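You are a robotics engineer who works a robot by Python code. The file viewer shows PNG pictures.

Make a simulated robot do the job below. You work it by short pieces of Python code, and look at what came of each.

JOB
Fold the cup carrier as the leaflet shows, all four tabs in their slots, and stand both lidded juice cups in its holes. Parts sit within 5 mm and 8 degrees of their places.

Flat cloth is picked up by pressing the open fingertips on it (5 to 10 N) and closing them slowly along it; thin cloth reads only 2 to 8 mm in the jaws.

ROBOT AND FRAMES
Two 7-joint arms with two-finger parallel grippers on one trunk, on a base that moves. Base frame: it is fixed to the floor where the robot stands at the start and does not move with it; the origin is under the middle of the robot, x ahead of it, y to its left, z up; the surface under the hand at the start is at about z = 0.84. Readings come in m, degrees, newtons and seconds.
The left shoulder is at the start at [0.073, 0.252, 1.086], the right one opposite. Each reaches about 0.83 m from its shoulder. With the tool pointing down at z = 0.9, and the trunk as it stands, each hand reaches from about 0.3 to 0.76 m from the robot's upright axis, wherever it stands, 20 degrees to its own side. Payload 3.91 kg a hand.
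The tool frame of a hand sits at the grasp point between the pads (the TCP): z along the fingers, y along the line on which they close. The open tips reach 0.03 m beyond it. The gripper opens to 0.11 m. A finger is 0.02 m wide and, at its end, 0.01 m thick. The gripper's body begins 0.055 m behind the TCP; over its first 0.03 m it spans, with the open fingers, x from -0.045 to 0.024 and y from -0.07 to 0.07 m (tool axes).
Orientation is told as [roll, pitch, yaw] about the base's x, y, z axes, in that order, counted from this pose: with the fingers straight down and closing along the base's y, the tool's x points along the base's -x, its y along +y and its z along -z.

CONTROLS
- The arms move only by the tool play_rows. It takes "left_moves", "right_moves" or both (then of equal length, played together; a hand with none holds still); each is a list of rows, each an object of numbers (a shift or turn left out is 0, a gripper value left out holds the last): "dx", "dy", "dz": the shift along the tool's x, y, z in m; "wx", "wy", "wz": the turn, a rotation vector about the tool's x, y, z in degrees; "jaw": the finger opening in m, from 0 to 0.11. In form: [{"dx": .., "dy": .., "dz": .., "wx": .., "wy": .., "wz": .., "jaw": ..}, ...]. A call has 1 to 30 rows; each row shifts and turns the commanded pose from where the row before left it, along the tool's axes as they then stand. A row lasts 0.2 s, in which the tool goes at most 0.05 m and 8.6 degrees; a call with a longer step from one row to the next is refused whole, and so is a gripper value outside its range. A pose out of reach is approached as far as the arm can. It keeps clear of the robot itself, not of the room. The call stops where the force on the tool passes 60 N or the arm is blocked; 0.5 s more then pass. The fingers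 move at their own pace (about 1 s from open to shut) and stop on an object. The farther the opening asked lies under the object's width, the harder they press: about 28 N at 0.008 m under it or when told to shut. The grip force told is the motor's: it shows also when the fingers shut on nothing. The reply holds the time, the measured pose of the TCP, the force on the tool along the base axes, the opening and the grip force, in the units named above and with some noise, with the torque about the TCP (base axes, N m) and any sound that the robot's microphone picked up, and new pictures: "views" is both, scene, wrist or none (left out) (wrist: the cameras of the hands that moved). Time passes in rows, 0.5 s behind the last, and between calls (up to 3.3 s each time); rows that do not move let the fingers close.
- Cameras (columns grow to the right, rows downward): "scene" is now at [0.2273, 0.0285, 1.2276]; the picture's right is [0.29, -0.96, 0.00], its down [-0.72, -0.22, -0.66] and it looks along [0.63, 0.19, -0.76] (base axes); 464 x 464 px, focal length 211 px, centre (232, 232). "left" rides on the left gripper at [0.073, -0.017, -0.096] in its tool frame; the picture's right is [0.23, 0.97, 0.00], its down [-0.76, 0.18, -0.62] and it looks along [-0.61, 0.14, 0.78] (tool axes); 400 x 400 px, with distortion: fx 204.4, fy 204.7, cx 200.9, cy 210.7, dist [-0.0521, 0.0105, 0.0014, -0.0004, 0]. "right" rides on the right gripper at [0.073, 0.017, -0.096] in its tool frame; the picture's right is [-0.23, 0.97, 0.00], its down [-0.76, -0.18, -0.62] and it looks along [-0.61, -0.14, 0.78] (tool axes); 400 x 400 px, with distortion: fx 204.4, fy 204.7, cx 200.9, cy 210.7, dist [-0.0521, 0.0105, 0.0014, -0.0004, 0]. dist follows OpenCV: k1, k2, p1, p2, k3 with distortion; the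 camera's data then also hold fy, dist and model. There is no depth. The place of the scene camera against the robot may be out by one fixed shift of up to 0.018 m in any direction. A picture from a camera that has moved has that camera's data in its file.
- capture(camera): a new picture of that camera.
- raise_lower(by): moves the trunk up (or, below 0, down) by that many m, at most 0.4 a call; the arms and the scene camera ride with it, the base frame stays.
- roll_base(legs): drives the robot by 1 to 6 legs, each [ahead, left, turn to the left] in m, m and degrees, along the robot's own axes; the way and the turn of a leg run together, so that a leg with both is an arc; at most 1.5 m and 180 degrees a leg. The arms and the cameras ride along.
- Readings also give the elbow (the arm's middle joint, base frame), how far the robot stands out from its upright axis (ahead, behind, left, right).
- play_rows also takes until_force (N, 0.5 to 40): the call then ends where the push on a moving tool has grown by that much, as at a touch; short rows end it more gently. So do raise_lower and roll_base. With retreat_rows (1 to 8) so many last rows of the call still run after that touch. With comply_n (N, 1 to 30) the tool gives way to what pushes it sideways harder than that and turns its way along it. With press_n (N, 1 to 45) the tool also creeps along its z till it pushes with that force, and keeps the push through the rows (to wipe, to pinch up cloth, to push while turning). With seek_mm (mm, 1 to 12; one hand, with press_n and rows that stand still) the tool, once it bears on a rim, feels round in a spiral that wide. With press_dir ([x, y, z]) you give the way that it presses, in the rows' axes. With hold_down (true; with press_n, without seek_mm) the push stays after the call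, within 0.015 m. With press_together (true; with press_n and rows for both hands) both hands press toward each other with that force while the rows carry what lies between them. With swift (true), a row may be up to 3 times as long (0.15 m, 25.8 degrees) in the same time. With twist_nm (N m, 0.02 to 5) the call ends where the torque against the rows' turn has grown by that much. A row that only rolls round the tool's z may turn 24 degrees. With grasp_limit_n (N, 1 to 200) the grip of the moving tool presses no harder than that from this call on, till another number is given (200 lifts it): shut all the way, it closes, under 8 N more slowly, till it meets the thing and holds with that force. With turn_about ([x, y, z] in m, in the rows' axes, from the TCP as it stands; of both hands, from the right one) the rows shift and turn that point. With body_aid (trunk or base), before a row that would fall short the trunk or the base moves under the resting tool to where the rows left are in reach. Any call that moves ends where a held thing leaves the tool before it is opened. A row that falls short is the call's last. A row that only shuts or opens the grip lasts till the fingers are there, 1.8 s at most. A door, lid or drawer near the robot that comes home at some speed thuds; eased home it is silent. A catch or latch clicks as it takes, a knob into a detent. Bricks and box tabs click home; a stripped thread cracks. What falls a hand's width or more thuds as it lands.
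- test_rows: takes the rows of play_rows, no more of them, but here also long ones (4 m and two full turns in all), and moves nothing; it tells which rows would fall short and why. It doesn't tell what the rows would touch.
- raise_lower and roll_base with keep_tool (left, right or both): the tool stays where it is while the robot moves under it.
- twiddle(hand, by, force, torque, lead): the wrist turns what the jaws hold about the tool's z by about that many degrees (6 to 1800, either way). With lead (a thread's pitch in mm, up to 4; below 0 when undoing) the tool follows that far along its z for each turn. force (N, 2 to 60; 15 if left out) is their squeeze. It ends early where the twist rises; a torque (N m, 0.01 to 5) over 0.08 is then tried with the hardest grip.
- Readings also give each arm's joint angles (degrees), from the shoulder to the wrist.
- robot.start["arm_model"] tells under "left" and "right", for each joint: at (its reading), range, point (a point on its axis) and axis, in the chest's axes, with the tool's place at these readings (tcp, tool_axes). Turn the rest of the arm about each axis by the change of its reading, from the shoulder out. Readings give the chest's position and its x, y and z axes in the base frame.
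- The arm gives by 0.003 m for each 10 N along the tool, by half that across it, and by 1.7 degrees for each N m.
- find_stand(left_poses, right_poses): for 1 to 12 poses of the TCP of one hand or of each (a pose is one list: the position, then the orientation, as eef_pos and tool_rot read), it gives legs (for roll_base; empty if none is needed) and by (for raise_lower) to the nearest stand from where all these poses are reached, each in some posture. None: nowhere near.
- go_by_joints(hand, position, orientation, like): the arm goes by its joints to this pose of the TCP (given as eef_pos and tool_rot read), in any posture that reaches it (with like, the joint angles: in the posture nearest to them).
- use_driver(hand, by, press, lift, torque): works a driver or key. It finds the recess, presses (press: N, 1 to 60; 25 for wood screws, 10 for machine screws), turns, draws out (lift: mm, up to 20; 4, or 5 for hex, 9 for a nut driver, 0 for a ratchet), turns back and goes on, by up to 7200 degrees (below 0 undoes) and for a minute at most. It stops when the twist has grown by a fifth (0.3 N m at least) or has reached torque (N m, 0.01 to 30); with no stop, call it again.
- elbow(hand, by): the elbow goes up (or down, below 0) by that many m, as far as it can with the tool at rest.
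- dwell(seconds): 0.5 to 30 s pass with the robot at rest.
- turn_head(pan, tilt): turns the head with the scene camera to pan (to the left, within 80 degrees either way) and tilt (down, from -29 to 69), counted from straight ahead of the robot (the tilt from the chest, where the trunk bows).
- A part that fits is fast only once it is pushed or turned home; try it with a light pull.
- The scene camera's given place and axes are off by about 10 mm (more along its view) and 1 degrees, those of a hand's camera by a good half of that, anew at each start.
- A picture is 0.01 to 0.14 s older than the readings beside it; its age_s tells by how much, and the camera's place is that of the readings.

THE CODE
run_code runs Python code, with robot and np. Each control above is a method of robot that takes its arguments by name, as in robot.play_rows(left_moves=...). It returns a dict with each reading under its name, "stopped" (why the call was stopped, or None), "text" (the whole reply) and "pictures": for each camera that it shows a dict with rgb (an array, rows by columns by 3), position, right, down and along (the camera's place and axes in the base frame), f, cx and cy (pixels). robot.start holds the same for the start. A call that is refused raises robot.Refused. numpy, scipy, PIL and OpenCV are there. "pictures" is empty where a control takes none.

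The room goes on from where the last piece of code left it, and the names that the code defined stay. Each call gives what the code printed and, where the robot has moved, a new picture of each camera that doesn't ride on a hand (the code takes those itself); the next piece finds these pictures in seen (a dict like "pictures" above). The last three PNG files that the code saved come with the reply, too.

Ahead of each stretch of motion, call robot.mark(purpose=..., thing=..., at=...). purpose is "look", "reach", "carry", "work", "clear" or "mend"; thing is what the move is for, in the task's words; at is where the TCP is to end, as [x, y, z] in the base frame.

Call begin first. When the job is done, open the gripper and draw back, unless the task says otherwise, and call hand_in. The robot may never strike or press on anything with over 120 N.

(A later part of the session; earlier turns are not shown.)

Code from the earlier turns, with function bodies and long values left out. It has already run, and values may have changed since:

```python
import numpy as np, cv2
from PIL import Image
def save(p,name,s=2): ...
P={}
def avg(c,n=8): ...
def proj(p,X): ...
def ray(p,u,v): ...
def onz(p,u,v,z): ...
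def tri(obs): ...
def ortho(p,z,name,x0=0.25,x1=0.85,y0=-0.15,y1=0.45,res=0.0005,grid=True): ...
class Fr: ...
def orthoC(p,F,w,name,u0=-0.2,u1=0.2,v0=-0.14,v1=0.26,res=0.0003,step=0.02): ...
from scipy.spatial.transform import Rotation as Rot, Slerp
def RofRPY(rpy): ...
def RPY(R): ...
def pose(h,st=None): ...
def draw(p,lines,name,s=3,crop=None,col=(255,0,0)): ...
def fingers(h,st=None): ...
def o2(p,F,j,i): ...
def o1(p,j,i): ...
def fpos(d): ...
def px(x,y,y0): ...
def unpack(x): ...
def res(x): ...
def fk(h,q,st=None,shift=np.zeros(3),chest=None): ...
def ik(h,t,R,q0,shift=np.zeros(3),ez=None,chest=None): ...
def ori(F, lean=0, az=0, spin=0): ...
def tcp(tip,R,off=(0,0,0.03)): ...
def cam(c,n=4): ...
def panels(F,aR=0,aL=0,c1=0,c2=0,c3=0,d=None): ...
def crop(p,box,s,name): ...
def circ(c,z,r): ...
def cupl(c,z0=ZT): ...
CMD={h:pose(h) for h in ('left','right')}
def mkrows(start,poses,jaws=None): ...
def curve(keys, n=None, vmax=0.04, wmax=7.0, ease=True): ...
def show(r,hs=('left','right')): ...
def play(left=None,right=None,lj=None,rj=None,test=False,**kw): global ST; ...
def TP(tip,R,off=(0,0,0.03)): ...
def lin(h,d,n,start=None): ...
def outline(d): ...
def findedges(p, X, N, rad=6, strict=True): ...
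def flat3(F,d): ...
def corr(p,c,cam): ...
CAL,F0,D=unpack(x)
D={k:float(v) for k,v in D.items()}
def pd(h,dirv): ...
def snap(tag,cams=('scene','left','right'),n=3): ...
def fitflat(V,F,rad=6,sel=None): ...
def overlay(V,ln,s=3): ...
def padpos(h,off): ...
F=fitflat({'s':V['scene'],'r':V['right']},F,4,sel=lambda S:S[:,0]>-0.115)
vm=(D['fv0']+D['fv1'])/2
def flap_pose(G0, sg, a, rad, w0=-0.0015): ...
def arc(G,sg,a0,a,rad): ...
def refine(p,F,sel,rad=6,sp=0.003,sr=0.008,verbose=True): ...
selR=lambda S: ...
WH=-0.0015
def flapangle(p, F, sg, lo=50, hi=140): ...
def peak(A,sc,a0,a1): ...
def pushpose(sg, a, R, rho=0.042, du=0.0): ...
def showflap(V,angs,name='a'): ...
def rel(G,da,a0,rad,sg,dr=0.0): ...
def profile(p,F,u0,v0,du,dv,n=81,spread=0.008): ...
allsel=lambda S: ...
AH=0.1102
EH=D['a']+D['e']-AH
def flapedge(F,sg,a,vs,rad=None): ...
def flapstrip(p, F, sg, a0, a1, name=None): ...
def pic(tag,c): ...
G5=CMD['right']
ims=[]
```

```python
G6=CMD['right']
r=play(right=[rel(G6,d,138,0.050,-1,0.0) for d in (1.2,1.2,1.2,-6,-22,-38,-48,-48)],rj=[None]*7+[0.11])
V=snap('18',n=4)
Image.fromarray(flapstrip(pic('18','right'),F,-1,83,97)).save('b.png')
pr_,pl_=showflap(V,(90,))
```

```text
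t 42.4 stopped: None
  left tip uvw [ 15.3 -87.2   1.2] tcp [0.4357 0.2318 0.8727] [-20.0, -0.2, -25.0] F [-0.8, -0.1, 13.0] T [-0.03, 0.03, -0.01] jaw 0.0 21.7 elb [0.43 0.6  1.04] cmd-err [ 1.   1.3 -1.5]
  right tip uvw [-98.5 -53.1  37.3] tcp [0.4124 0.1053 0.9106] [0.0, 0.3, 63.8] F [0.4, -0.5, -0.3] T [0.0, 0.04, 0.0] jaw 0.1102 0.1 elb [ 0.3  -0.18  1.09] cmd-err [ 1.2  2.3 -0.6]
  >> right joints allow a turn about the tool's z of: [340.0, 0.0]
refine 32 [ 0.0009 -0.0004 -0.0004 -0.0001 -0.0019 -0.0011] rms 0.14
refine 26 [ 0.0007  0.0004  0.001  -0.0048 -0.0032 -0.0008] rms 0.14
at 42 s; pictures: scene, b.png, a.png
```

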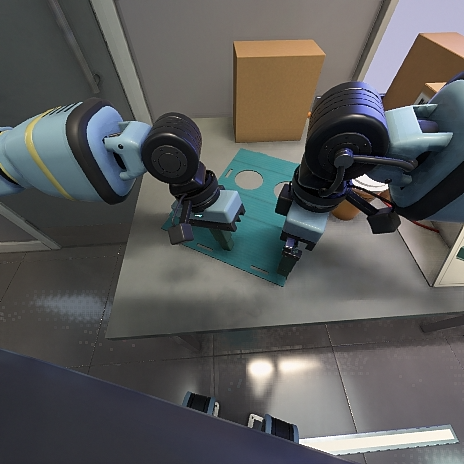

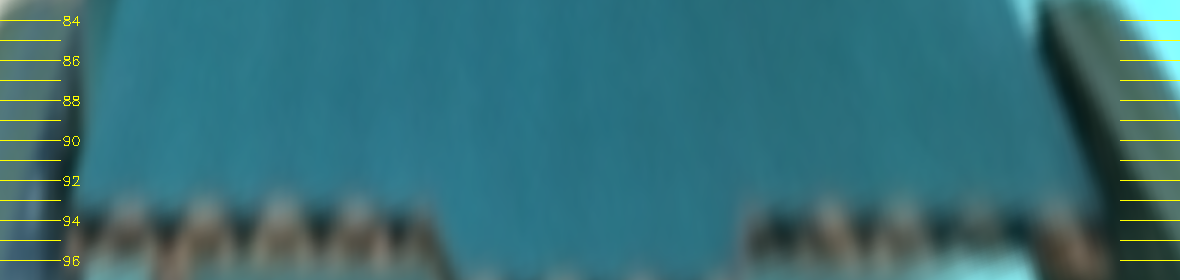

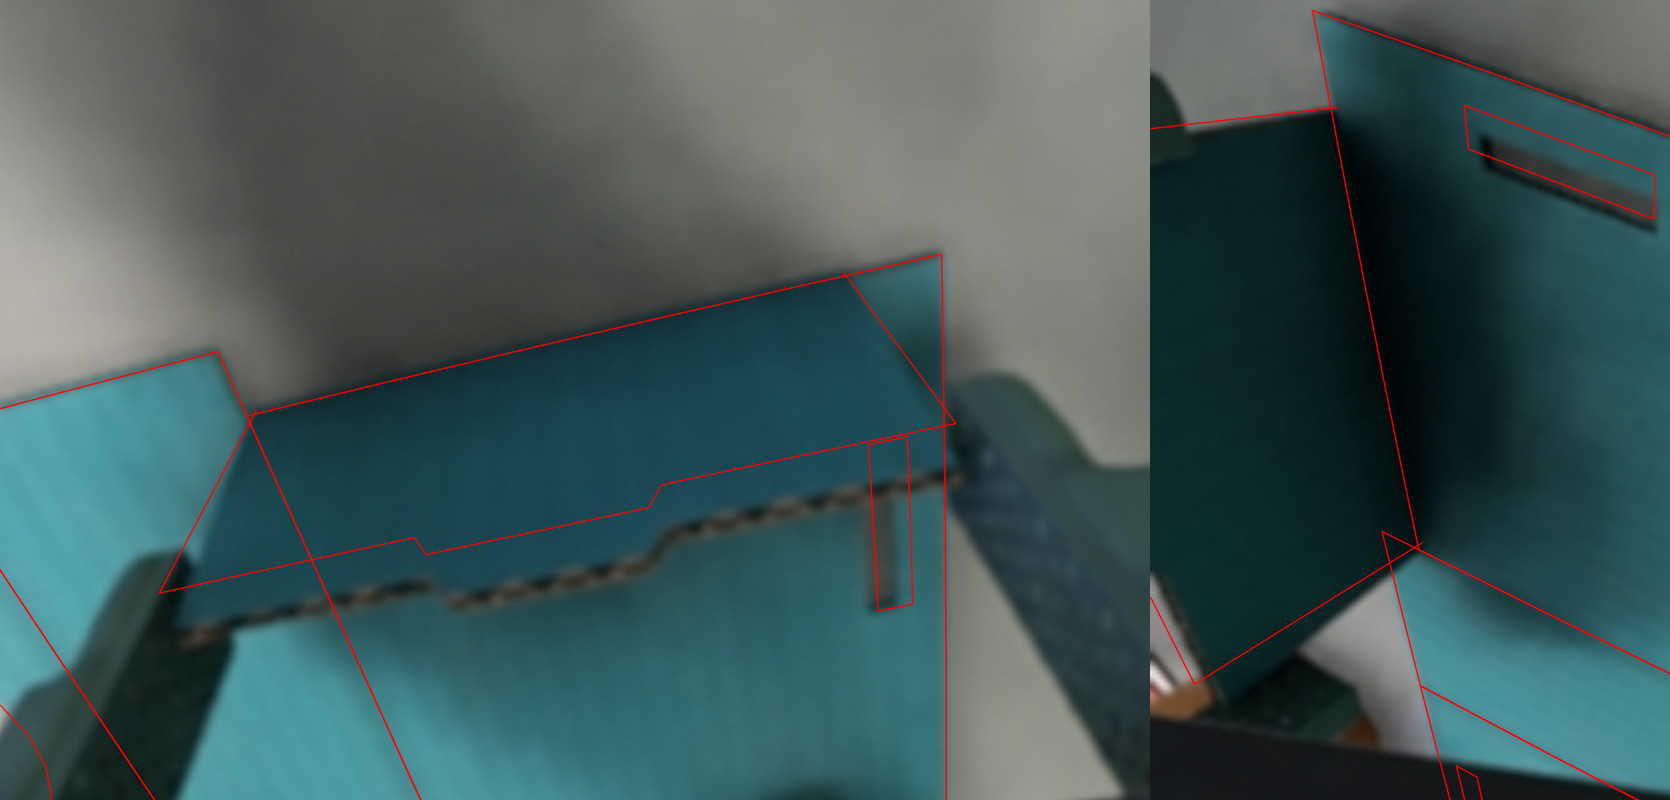

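```python
r=robot.dwell(seconds=2); ST=dict(r); show(r)
V=snap('19',cams=('right',),n=4)
p=dict(pic('18','right')); a=flapstrip(p,F,-1,86,100); p['rgb']=P['19right']['rgb']; b=flapstrip(p,F,-1,86,100)
Image.fromarray(np.concatenate([a,b],0)).save('a.png')
```

```text
t 44.4 stopped: None
  left tip uvw [ 15.3 -87.2   1.2] tcp [0.4357 0.2318 0.8727] [-20.0, -0.2, -25.0] F [-1.0, -0.4, 13.3] T [-0.04, 0.01, -0.03] jaw 0.0 22.3 elb [0.43 0.6  1.04] cmd-err [ 1.   1.3 -1.5]
  right tip uvw [-98.3 -53.2  37.3] tcp [0.4125 0.1056 0.9106] [0.1, 0.4, 63.8] F [-1.2, -0.1, 0.0] T [-0.04, -0.03, 0.0] jaw 0.1102 0.1 elb [ 0.3  -0.18  1.09] cmd-err [ 1.3  2.6 -0.6]
at 44 s; pictures: scene, a.png
```

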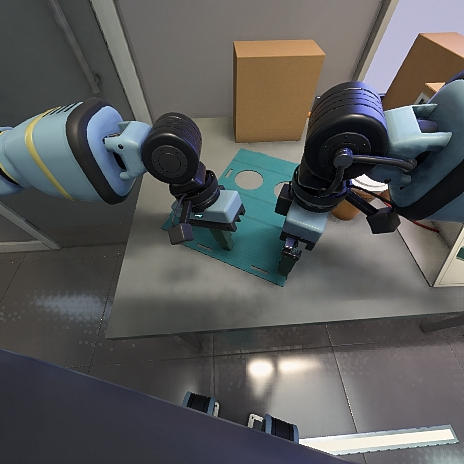

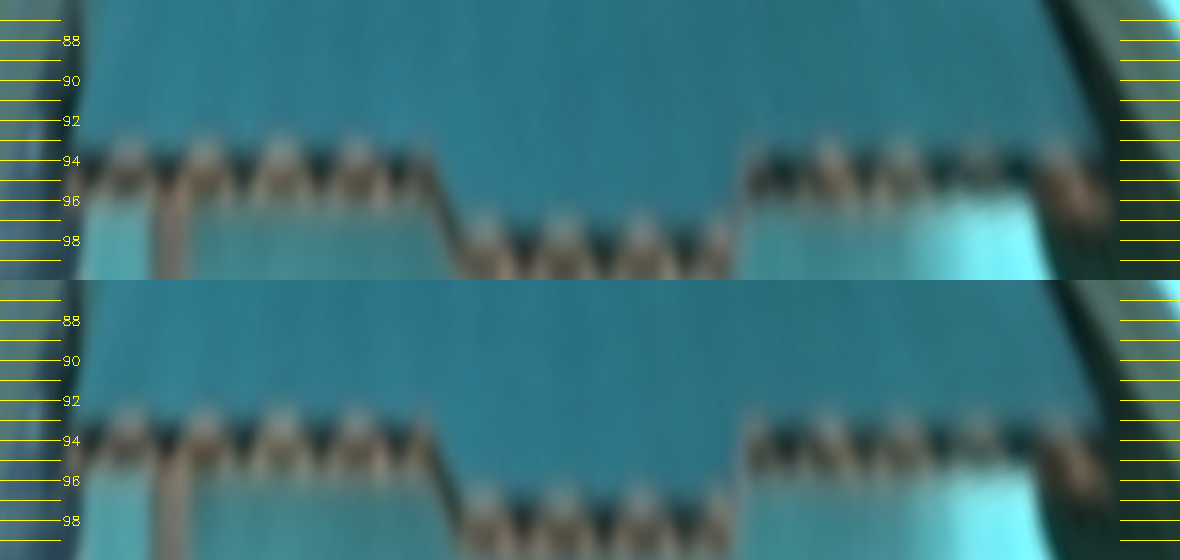

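```python
robot.mark(purpose="mend",thing="right end flap: set it upright",at=list(map(float,CMD['right'][0]-F.u*0.004)))
G7=CMD['right']
r=play(right=[G7],rj=0.0)
r=play(right=[rel(G7,d,94.3,0.049,-1,0.0) for d in (-6,-15,-15,-8,-5,-5,-5)])
V=snap('20',cams=('right',),n=4)
r=play(right=[CMD['right']],rj=0.11)
V=snap('21',cams=('right',),n=4)
Image.fromarray(np.concatenate([flapstrip(pic(t,'right'),F,-1,84,98) for t in ('20','21')],0)).save('a.png')
```

```text
t 45.3 stopped: None
  left tip uvw [ 15.3 -87.2   1.3] tcp [0.4357 0.2318 0.8728] [-20.0, -0.1, -25.0] F [0.2, 1.4, 11.6] T [0.01, 0.03, -0.06] jaw 0.0 21.8 elb [0.43 0.6  1.04] cmd-err [ 1.   1.3 -1.4]
  right tip uvw [-98.1 -52.3  36.2] tcp [0.4133 0.1053 0.9095] [0.0, 0.2, 63.7] F [1.9, 0.2, 2.5] T [0.02, 0.01, 0.02] jaw 0.1041 10.5 elb [ 0.3  -0.18  1.09] cmd-err [ 2.1  2.3 -1.7]
  >> right joints allow a turn about the tool's z of: [340.0, 0.0]
t 46.8 stopped: None
  left tip uvw [ 15.2 -87.4   1.3] tcp [0.4356 0.2317 0.8728] [-20.0, 0.0, -25.1] F [-0.1, 0.6, 11.4] T [0.0, 0.04, -0.04] jaw 0.0 22.1 elb [0.43 0.6  1.04] cmd-err [ 0.9  1.2 -1.4]
  right tip uvw [-104.   -51.9   37.5] tcp [0.4111 0.0998 0.9108] [0.0, 0.3, 63.7] F [-1.0, -1.2, 0.5] T [-0.15, 0.0, 0.01] jaw 0.1041 10.6 elb [ 0.29 -0.18  1.09] cmd-err [ 1.7  0.6 -0.5]
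  >> right joints allow a turn about the tool's z of: [340.0, 0.0]
t 47.4 stopped: None
  left tip uvw [ 15.2 -87.4   1.4] tcp [0.4356 0.2317 0.8729] [-20.0, 0.0, -25.1] F [-1.1, 0.2, 10.9] T [0.0, 0.02, -0.02] jaw 0.0 21.6 elb [0.43 0.6  1.04] cmd-err [ 0.9  1.2 -1.3]
  right tip uvw [-104.8  -54.4   38.4] tcp [0.4085 0.1    0.9117] [0.2, -0.1, 63.7] F [0.0, -0.5, 0.3] T [0.0, 0.0, 0.04] jaw 0.1101 0.0 elb [ 0.29 -0.18  1.09] cmd-err [-0.9  0.8  0.4]
  >> right joints allow a turn about the tool's z of: [340.0, 0.0]
at 47 s; pictures: scene, a.png
```

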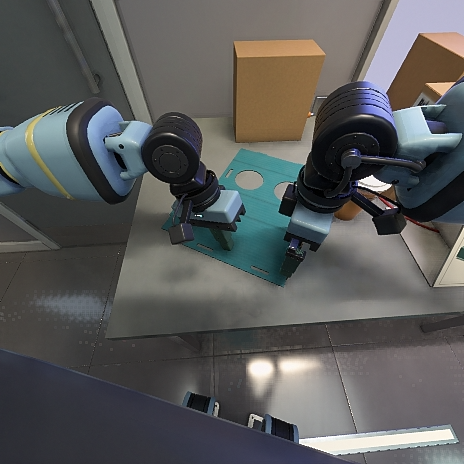

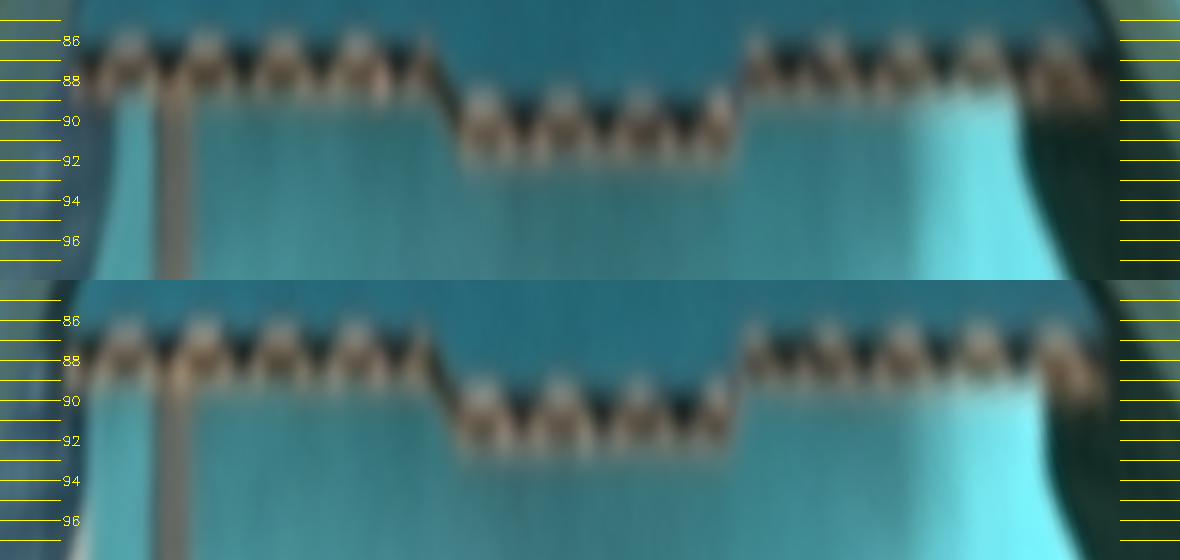

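```python
r=robot.dwell(seconds=2); ST=dict(r)
V=snap('22',cams=('right',),n=6)
def shiftdeg(p,rgbA,rgbB,sg,a0,a1):
    o=[]
    for rgb in (rgbA,rgbB):
        q=dict(p); q['rgb']=rgb; s=flapstrip(q,F,sg,a0,a1).astype(float); s=np.concatenate([s[:,200:420],s[:,780:980]],1); o.append((s[...,1]-s[...,0]).mean(1))
    ks=np.arange(-40,41); er=[np.mean((np.roll(o[1],-k)-o[0])[45:-45]**2) for k in ks]; return ks[np.argmin(er)]*0.05
print(shiftdeg(pic('21','right'),P['21right']['rgb'],P['22right']['rgb'],-1,81,95), shiftdeg(pic('18','right'),P['18right']['rgb'],P['19right']['rgb'],-1,88,102))
```

```text
0.30000000000000004 -0.4
at 49 s; pictures: scene
```

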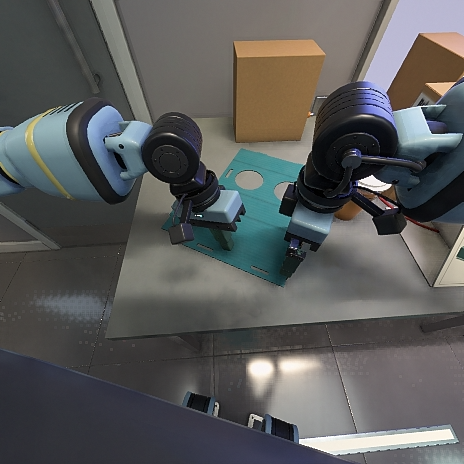

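```python
CMD['left']=pose('left'); CMD['right']=pose('right')
RRh=ori(F,20,-90); RpL=ori(F,0,0,-90)
kr=[CMD['right'],TP(F(-0.078,-0.055,0.042),ori(F,2,-90,80)),TP(F(-0.04,-0.058,0.04),ori(F,11,-90,42)),TP(F(-0.016,-0.062,0.014),RRh)]
kl=[CMD['left'],TP(F(0.05,-0.08,0.028),ori(F,16,90,-15)),TP(F(0.12,-0.062,0.035),ori(F,7,90,-55)),TP(F(0.158,vm,0.012),RpL)]
pr=curve(kr,14); pl=curve(kl,14)
for ps,h in ((pl,'left'),(pr,'right')): print(max(np.linalg.norm([r_['wx'],r_['wy'],r_['wz']]) for r_ in mkrows(CMD[h],ps)))
print(np.round([F.inv(t+R@[0,0,0.03])*1000 for t,R in pr[:5]]))
play(pl,pr,[None]*3+[0.11],[None]*3+[0.0],test=True)
```

```text
7.4325714972301595
7.338022239833621
[[-93. -55.  40.]
 [-76. -55.  42.]
 [-66. -56.  42.]
 [-58. -57.  42.]
 [-52. -57.  41.]]
every row is in reach
at 49 s; pictures: scene
```

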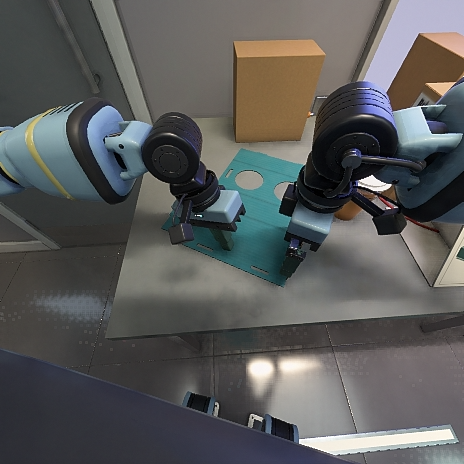

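```python
robot.mark(purpose="reach",thing="left end flap (left hand) and floor panel (right hand)",at=list(map(float,kl[-1][0])))
r=play(pl,pr,[None]*3+[0.11],[None]*2+[0.0])
V=snap('23',n=4)
Fn=fitflat(V,F,5,sel=selR); print(F.inv(Fn.o))
overlay(V,list(panels(F,aR=90).values()))
```

```text
t 52.7 stopped: None
  left tip uvw [160.1 -52.9   6.3] tcp [0.5256 0.3376 0.8796] [-0.1, 0.1, -115.7] F [-0.5, -0.5, 0.1] T [-0.02, 0.01, -0.03] jaw 0.1101 0.0 elb [0.42 0.63 1.07] cmd-err [ 1.3  1.7 -5.7]
  right tip uvw [-14.4 -58.6  12.8] tcp [0.4398 0.1742 0.8844] [19.5, 0.0, -26.0] F [-0.3, -0.8, 0.4] T [0.0, 0.0, 0.02] jaw 0.0545 0.1 elb [ 0.3  -0.17  1.04] cmd-err [ 3.9  0.2 -1.1]
  >> left joints allow a turn about the tool's z of: [130.0, -210.0]
  >> right joints allow a turn about the tool's z of: [270.0, -90.0]
fit [  0.5053   0.1729 -26.3728] 110 1.0010304375001549
[0.0031 0.0009 0.    ]
at 55 s; pictures: scene, scene.png, left.png, right.png
```

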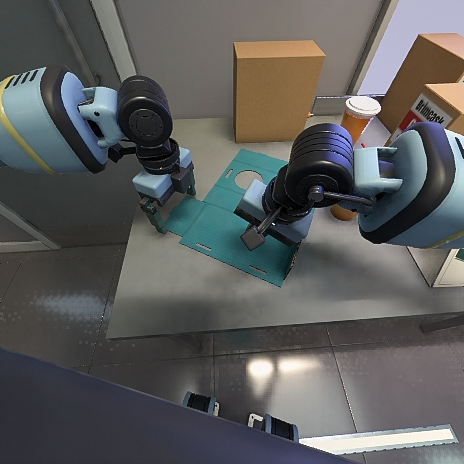

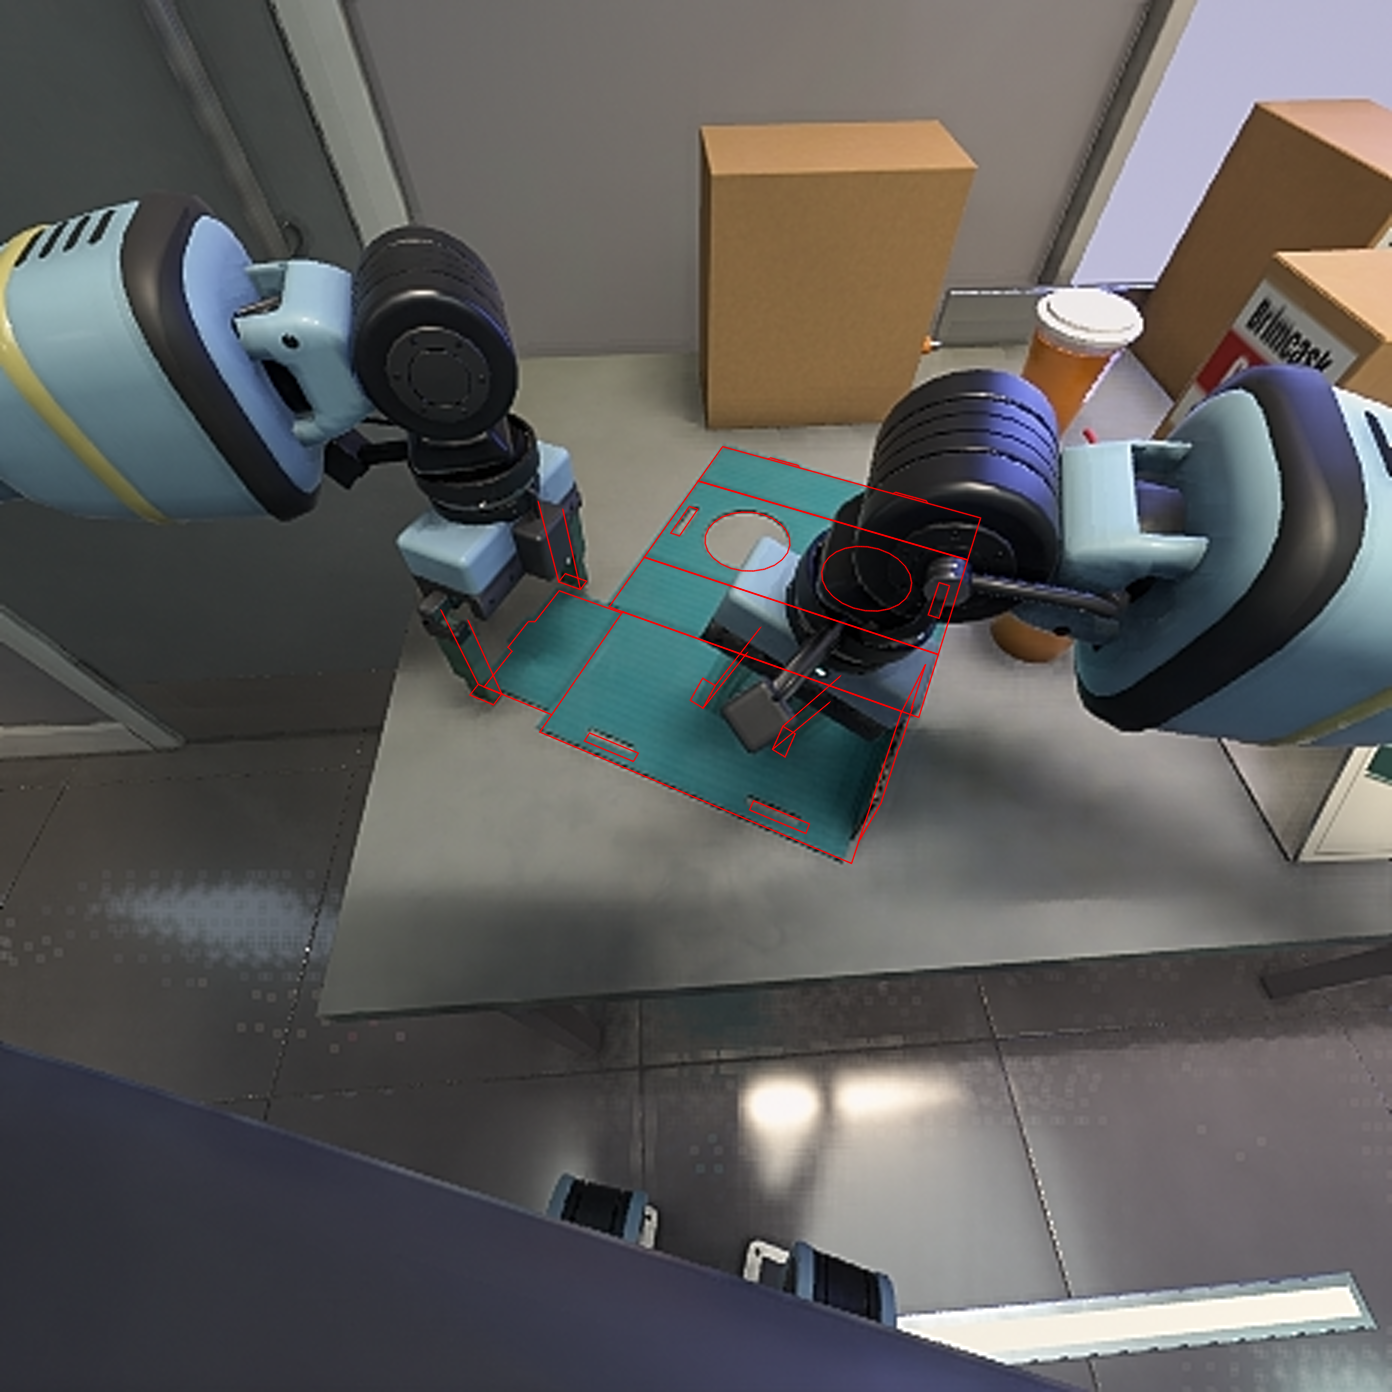

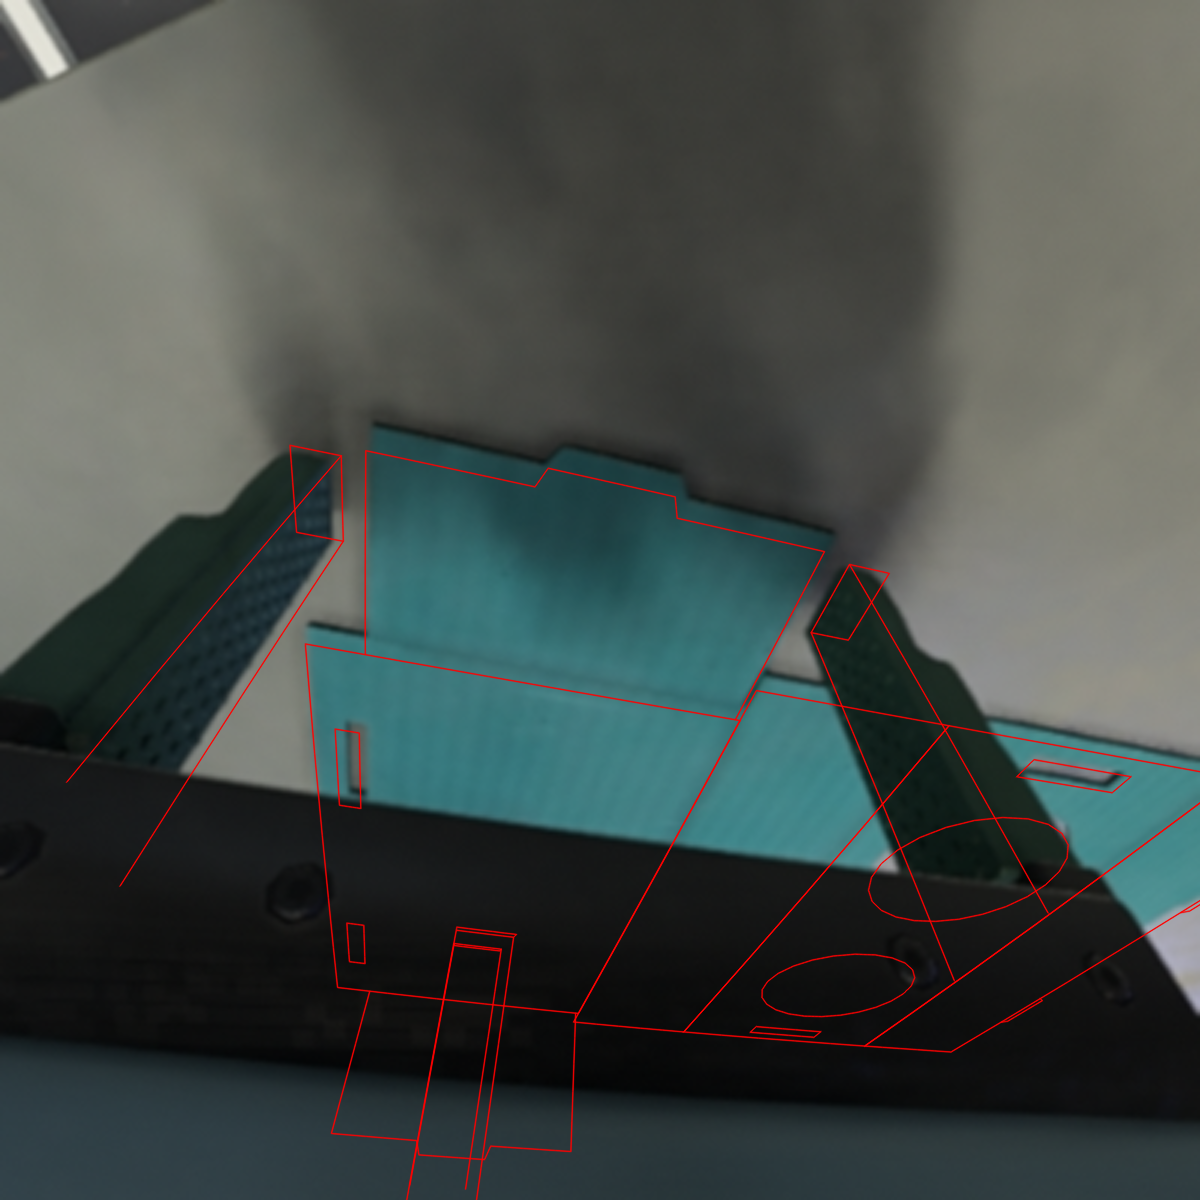

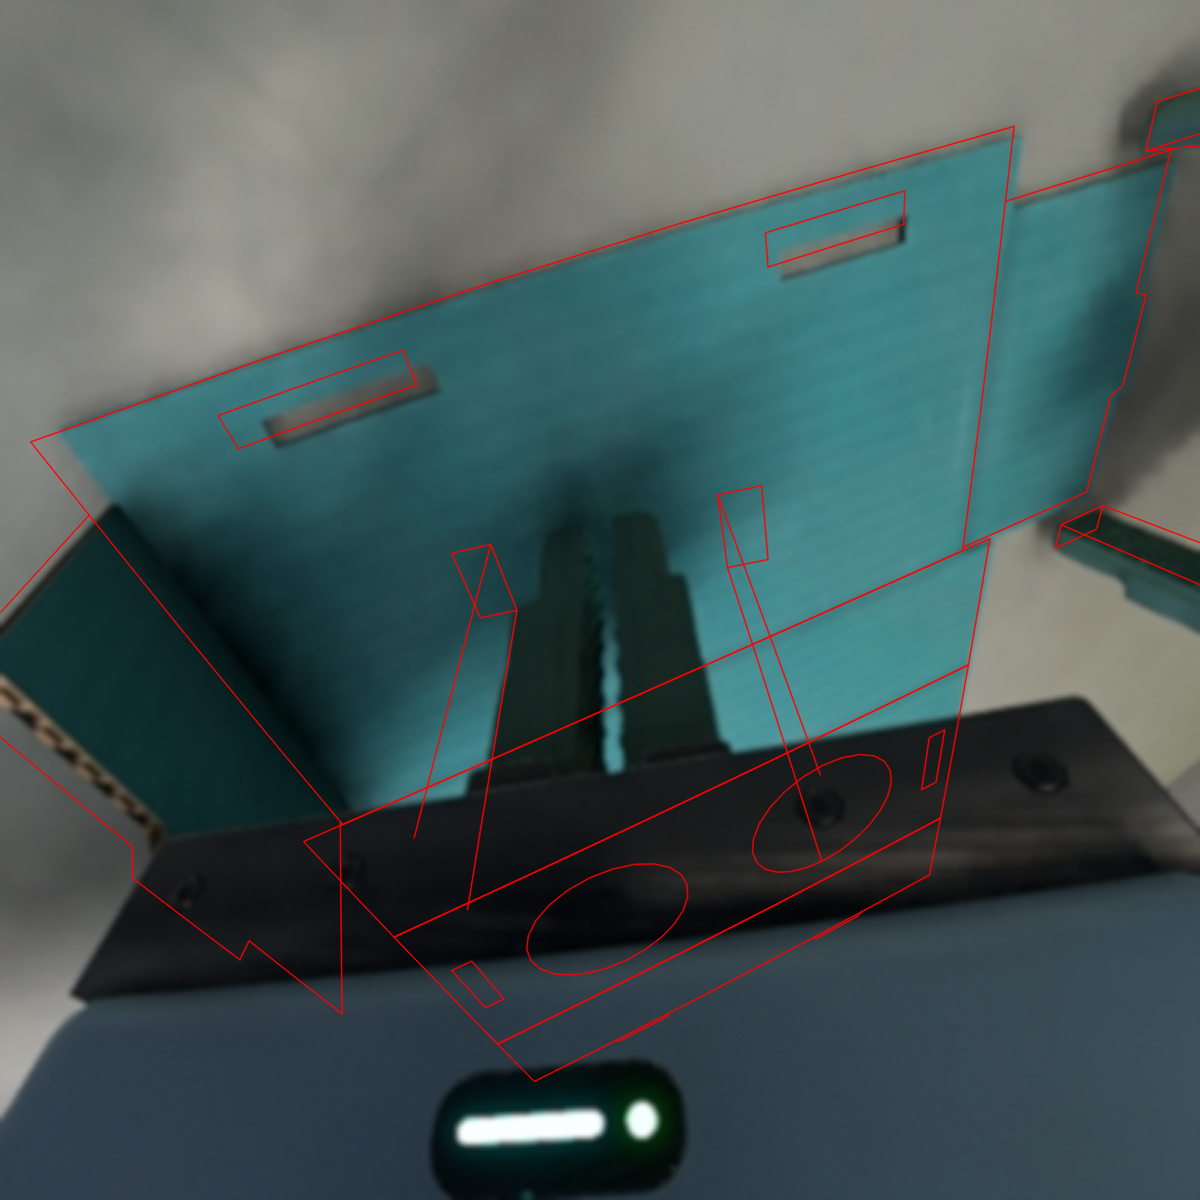

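```python
def lin(h,d,n,start=None):
    t,R=start or CMD[h]; return [(t+np.array(d)*(i+1)/n,R) for i in range(n)]
CMD['right']=pose('right'); CMD['left']=pose('left')
robot.mark(purpose="work",thing="hold the carrier's floor panel down",at=list(map(float,CMD['right'][0]-[0,0,0.01])))
ps=lin('right',[0,0,-0.005],2); ps+=[ps[-1]]*4
r=play(right=ps,rj=0.0,press_n=13,press_dir=pd('right',[0,0,-1]),hold_down=True,grasp_limit_n=200)
V=snap('24',n=4)
for c in V:
    Fn=fitflat({c:V[c]},Fr(F(0.004,0.001,0.),F.ang),6,sel=selR); print(c,F.inv(Fn.o))
```

```text
t 56.3 stopped: None
  left tip uvw [160.  -53.3   6.6] tcp [0.5252 0.3377 0.8799] [-0.1, 0.1, -115.7] F [-0.3, -0.2, 0.4] T [0.01, -0.02, -0.02] jaw 0.1101 0.1 elb [0.42 0.63 1.07] cmd-err [-0.4  0.1  0.3]
  right tip uvw [-13.8 -59.8   0.8] tcp [0.4389 0.1751 0.8723] [19.9, 0.0, -26.0] F [-1.2, -0.2, 12.7] T [0.01, 0.04, -0.03] jaw 0.0 20.3 elb [ 0.29 -0.17  1.03] cmd-err [-0.9  0.9 -7.1]
  >> right joints allow a turn about the tool's z of: [270.0, -90.0]
fit [  0.505    0.1729 -26.7394] 55 0.14636796001585992
scene [0.0029 0.0006 0.    ]
fit [  0.5056   0.1757 -26.3576] 21 0.8616499097996971
left [ 0.0057 -0.0001  0.    ]
fit [  0.506    0.1745 -26.5853] 34 0.5440663304679221
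right [0.0048 0.0008 0.    ]
at 56 s; pictures: scene
```

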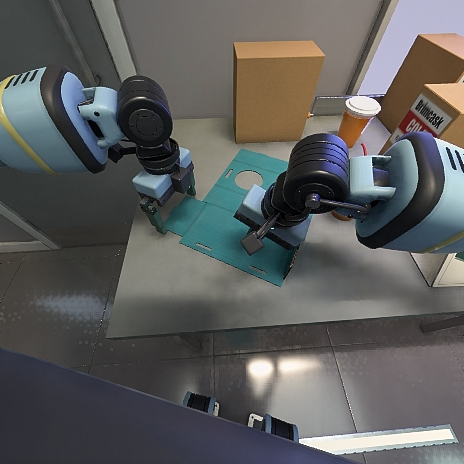

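```python
Fold=F; F=Fr(F(0.0042,0.0006,0.),-26.6)
t,R=CMD['left']; R=Rot.from_euler('z',-0.8,degrees=True).as_matrix()@R
k=(t+F.v*0.0028+F.u*0.0045-F.w*0.003,R)
robot.mark(purpose="reach",thing="left end flap: pinch by its side edges",at=list(map(float,k[0]-[0,0,0.006])))
r=play(left=[k,k]+lin('left',[0,0,-0.010],7,k),until_force=2.5)
V=snap('25',cams=('left',),n=3); draw(V['left'],list(panels(F).values())+fingers('left'),'a.png',5,(70,120,320,260))
```

```text
t 59.0 stopped: stopped in row 9 (left hand): the force on the tool changed by as much as was asked; the commanded pose now lies on the row's line, as far along as the tool got
  left tip uvw [159.6 -52.8  -3.3] tcp [0.5298 0.3404 0.87  ] [0.0, 0.1, -116.6] F [-0.4, 0.4, -0.4] T [0.01, -0.01, 0.01] jaw 0.1101 0.0 elb [0.41 0.63 1.06] cmd-err [-0.3  0.   3.4]
  right tip uvw [-18.7 -60.1   0.9] tcp [0.439  0.1751 0.8724] [19.9, 0.0, -26.0] F [-1.5, -0.4, 12.5] T [0.01, 0.04, 0.01] jaw 0.0 20.4 elb [ 0.29 -0.17  1.03] cmd-err [0.1 0.  0.1]
  >> left joints allow a turn about the tool's z of: [130.0, -210.0]
  >> stopped in row 9 (left hand): the force on the tool changed by as much as was asked; the commanded pose now lies on the row's line, as far along as the tool got
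at 59 s; pictures: scene, a.png
```

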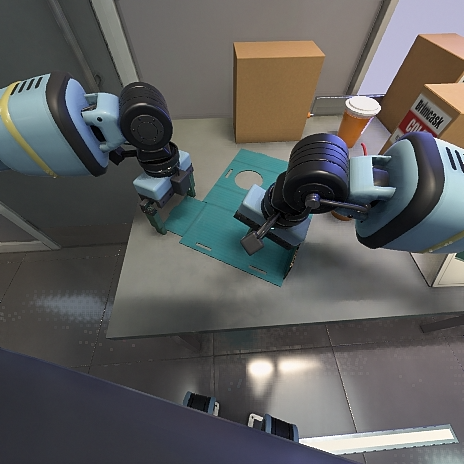

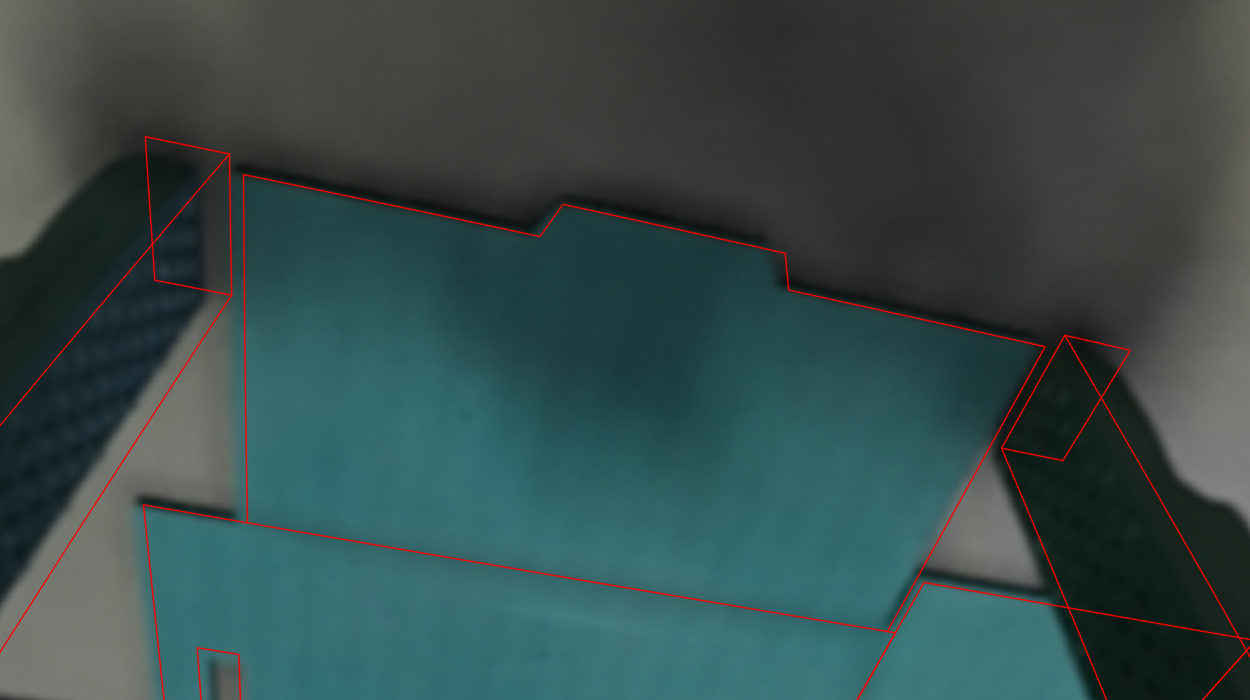

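```python
t,R=CMD['left']; GL=(t+F.u*0.0045+F.v*0.0007+F.w*0.0002,R)
def Lpose(a):
    ru=np.interp(a,[0,30,60,98,138,145],[4.9,5.3,5.2,4.0,1.2,0.7])/1000; rw=np.interp(a,[0,30,60,98,138,145],[1.6,3.5,5.5,6.6,7.0,7.0])/1000
    ar=np.radians(a); du=EH*(np.cos(ar)-1)-(ru-0.0049); dw=EH*np.sin(ar)-(rw-0.0016)
    return (GL[0]+F.u*du+F.w*dw,GL[1])
robot.mark(purpose="work",thing="fold up the left end flap",at=list(map(float,Lpose(138)[0])))
r=play(left=[GL],lj=0.0,grasp_limit_n=12)
if ST['left_gripper_width']>0.1:
    r=play(left=[Lpose(a) for a in (3,9,18,29,42,56,70,84,98,111,122,130,134,134)])
    V=snap('26',n=4)
    selL=lambda S:(np.abs(S[:,0])<0.113)|(S[:,1]>0.005)
    pr_=refine(V['right'],F,selL); pl_=refine(V['left'],F,selL)
    Fh=Fr(F.o+[0,0,WH],F.ang)
    ln=[v for k,v in panels(F).items() if k not in('fR','fL')]+[flapedge(F,1,a,[-0.105,-0.0015]) for a in (130,140)]
    draw(pr_,ln,'a.png',3); draw(pl_,ln,'b.png',3)
    Image.fromarray(flapstrip(pr_,F,1,120,144)).save('c.png')
```

```text
t 59.7 stopped: None
  left tip uvw [160.3 -54.5  -3.1] tcp [0.5285 0.3419 0.8702] [0.2, -0.1, -116.4] F [-0.6, -2.5, 0.2] T [0.0, -0.01, 0.01] jaw 0.1044 10.5 elb [0.41 0.63 1.06] cmd-err [-3.9 -2.2  0. ]
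  right tip uvw [-18.6 -60.1   0.9] tcp [0.439  0.1752 0.8724] [19.9, -0.1, -26.0] F [-0.1, 1.1, 11.8] T [0.0, 0.02, 0.02] jaw 0.0 19.9 elb [ 0.29 -0.17  1.03] cmd-err [0.1 0.1 0.1]
  >> left joints allow a turn about the tool's z of: [130.0, -210.0]
t 62.8 stopped: None
  left tip uvw [ 66.1 -52.7  36.5] tcp [0.4879 0.2567 0.9098] [0.2, 0.2, -116.5] F [-1.7, -0.7, 4.5] T [0.11, 0.07, 0.13] jaw 0.1044 10.5 elb [0.45 0.56 1.08] cmd-err [-1.5 -1.4  2.7]
  right tip uvw [-18.2 -59.8   0.9] tcp [0.4393 0.1754 0.8724] [20.0, -0.2, -26.1] F [1.1, 0.9, 11.9] T [0.01, -0.02, 0.02] jaw 0.0 19.9 elb [ 0.29 -0.17  1.03] cmd-err [0.4 0.3 0.1]
  >> left joints allow a turn about the tool's z of: [140.0, -200.0]
refine 22 [-0.0011 -0.0018 -0.002  -0.0095  0.0045 -0.0004] rms 0.23
refine 37 [ 0.0024 -0.0015 -0.0005 -0.0034  0.0022  0.002 ] rms 0.22
at 63 s; pictures: scene, a.png, b.png, c.png
```

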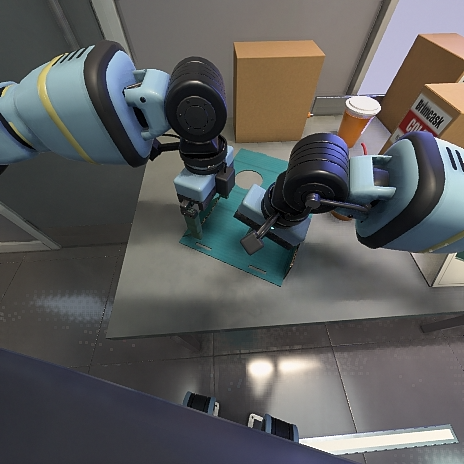

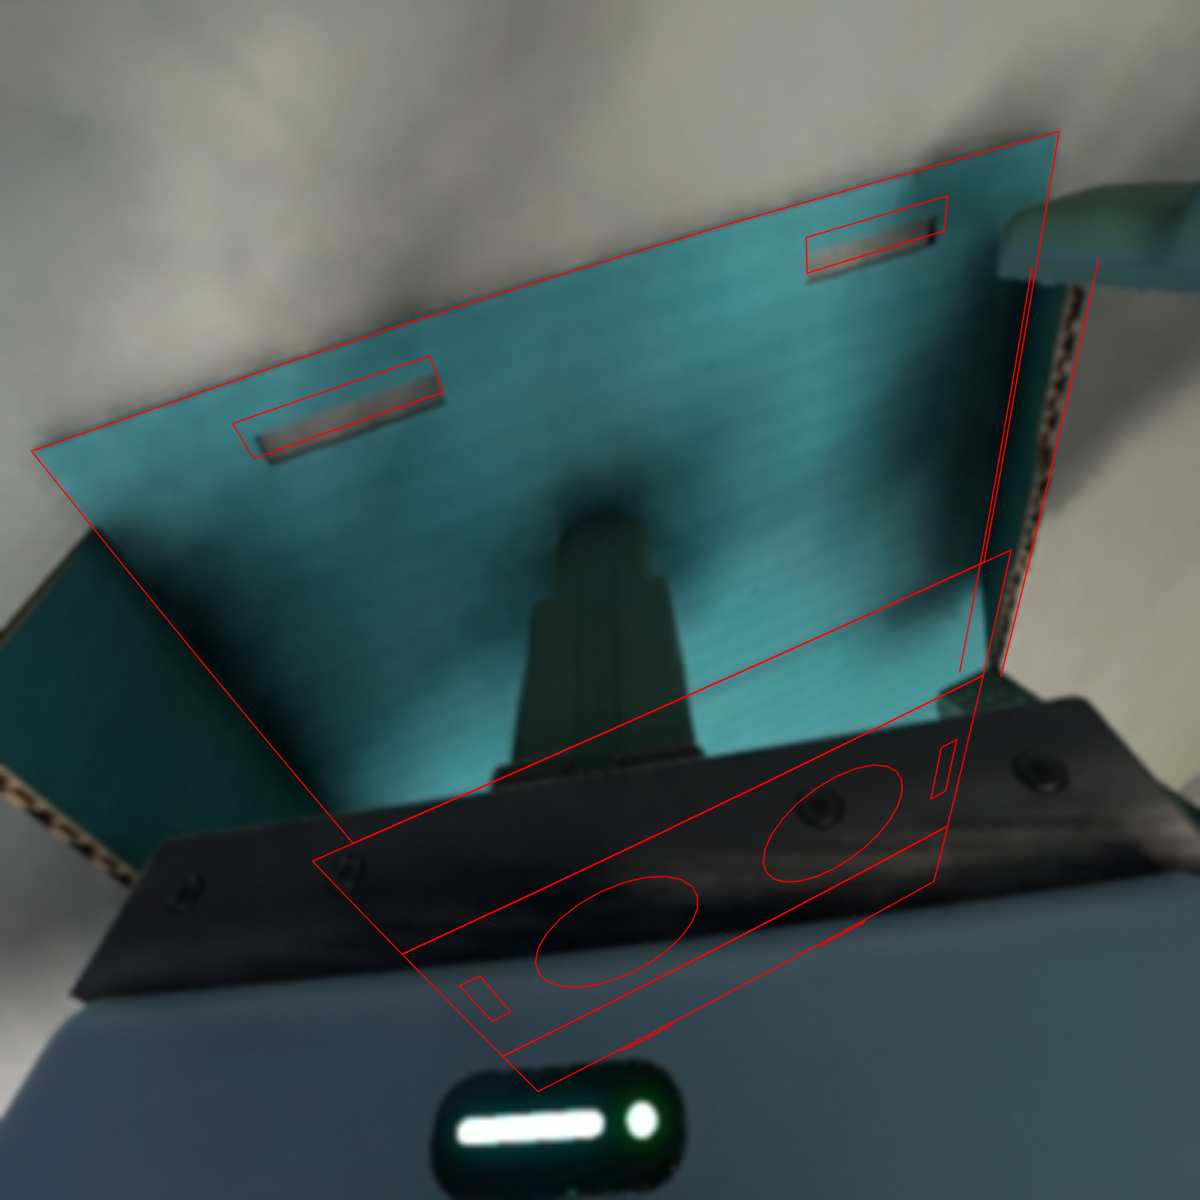

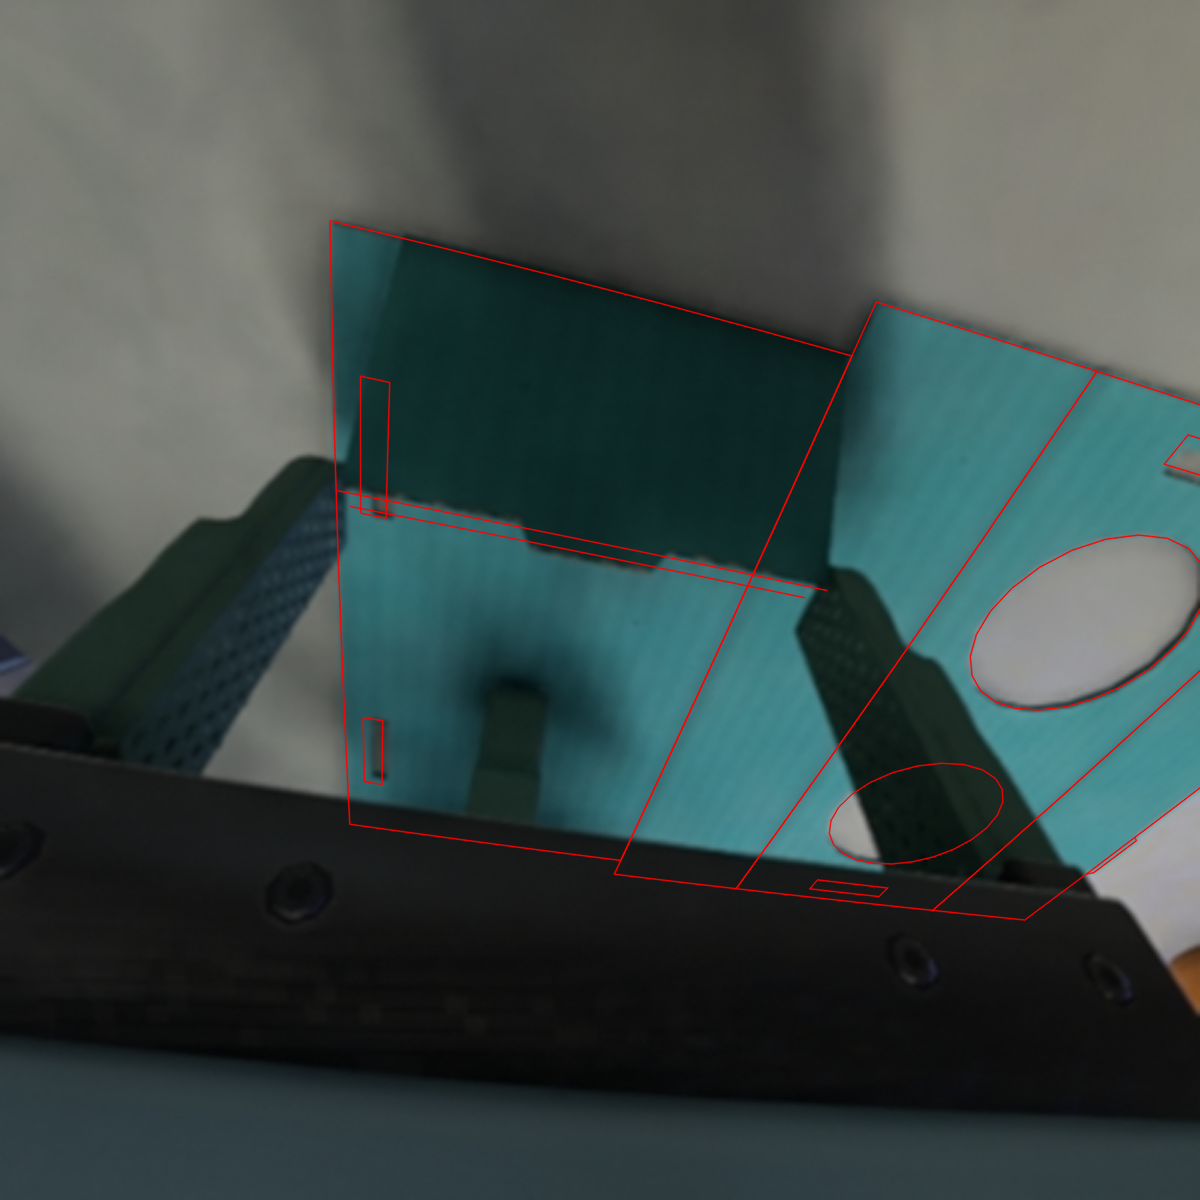

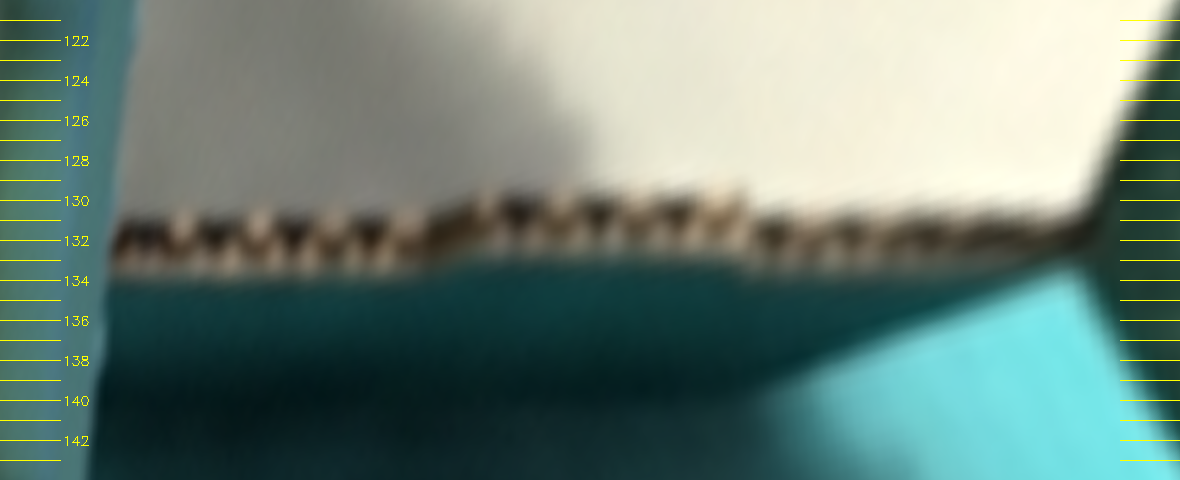

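```python
G5=CMD['left']; prL=pr_
r=play(left=[rel(G5,d,132.2,0.055,1,0.0) for d in (4,7,7)])
V=snap('27',cams=('right',),n=4)
p=dict(prL); p['rgb']=P['27right']['rgb']
Image.fromarray(flapstrip(p,F,1,130,144)).save('c.png')
```

```text
t 63.7 stopped: None
  left tip uvw [ 62.2 -52.4  32.7] tcp [0.4864 0.2531 0.906 ] [0.2, 0.2, -116.5] F [-2.5, 0.6, 4.9] T [0.07, 0.06, 0.06] jaw 0.1044 11.1 elb [0.45 0.56 1.07] cmd-err [-0.9 -0.8  3.7]
  right tip uvw [-18.2 -59.8   0.9] tcp [0.4393 0.1754 0.8724] [20.0, -0.2, -26.1] F [-0.1, -0.8, 11.4] T [0.01, -0.04, -0.01] jaw 0.0 20.4 elb [ 0.29 -0.17  1.03] cmd-err [0.4 0.3 0.1]
  >> left joints allow a turn about the tool's z of: [140.0, -200.0]
at 64 s; pictures: scene, c.png
```

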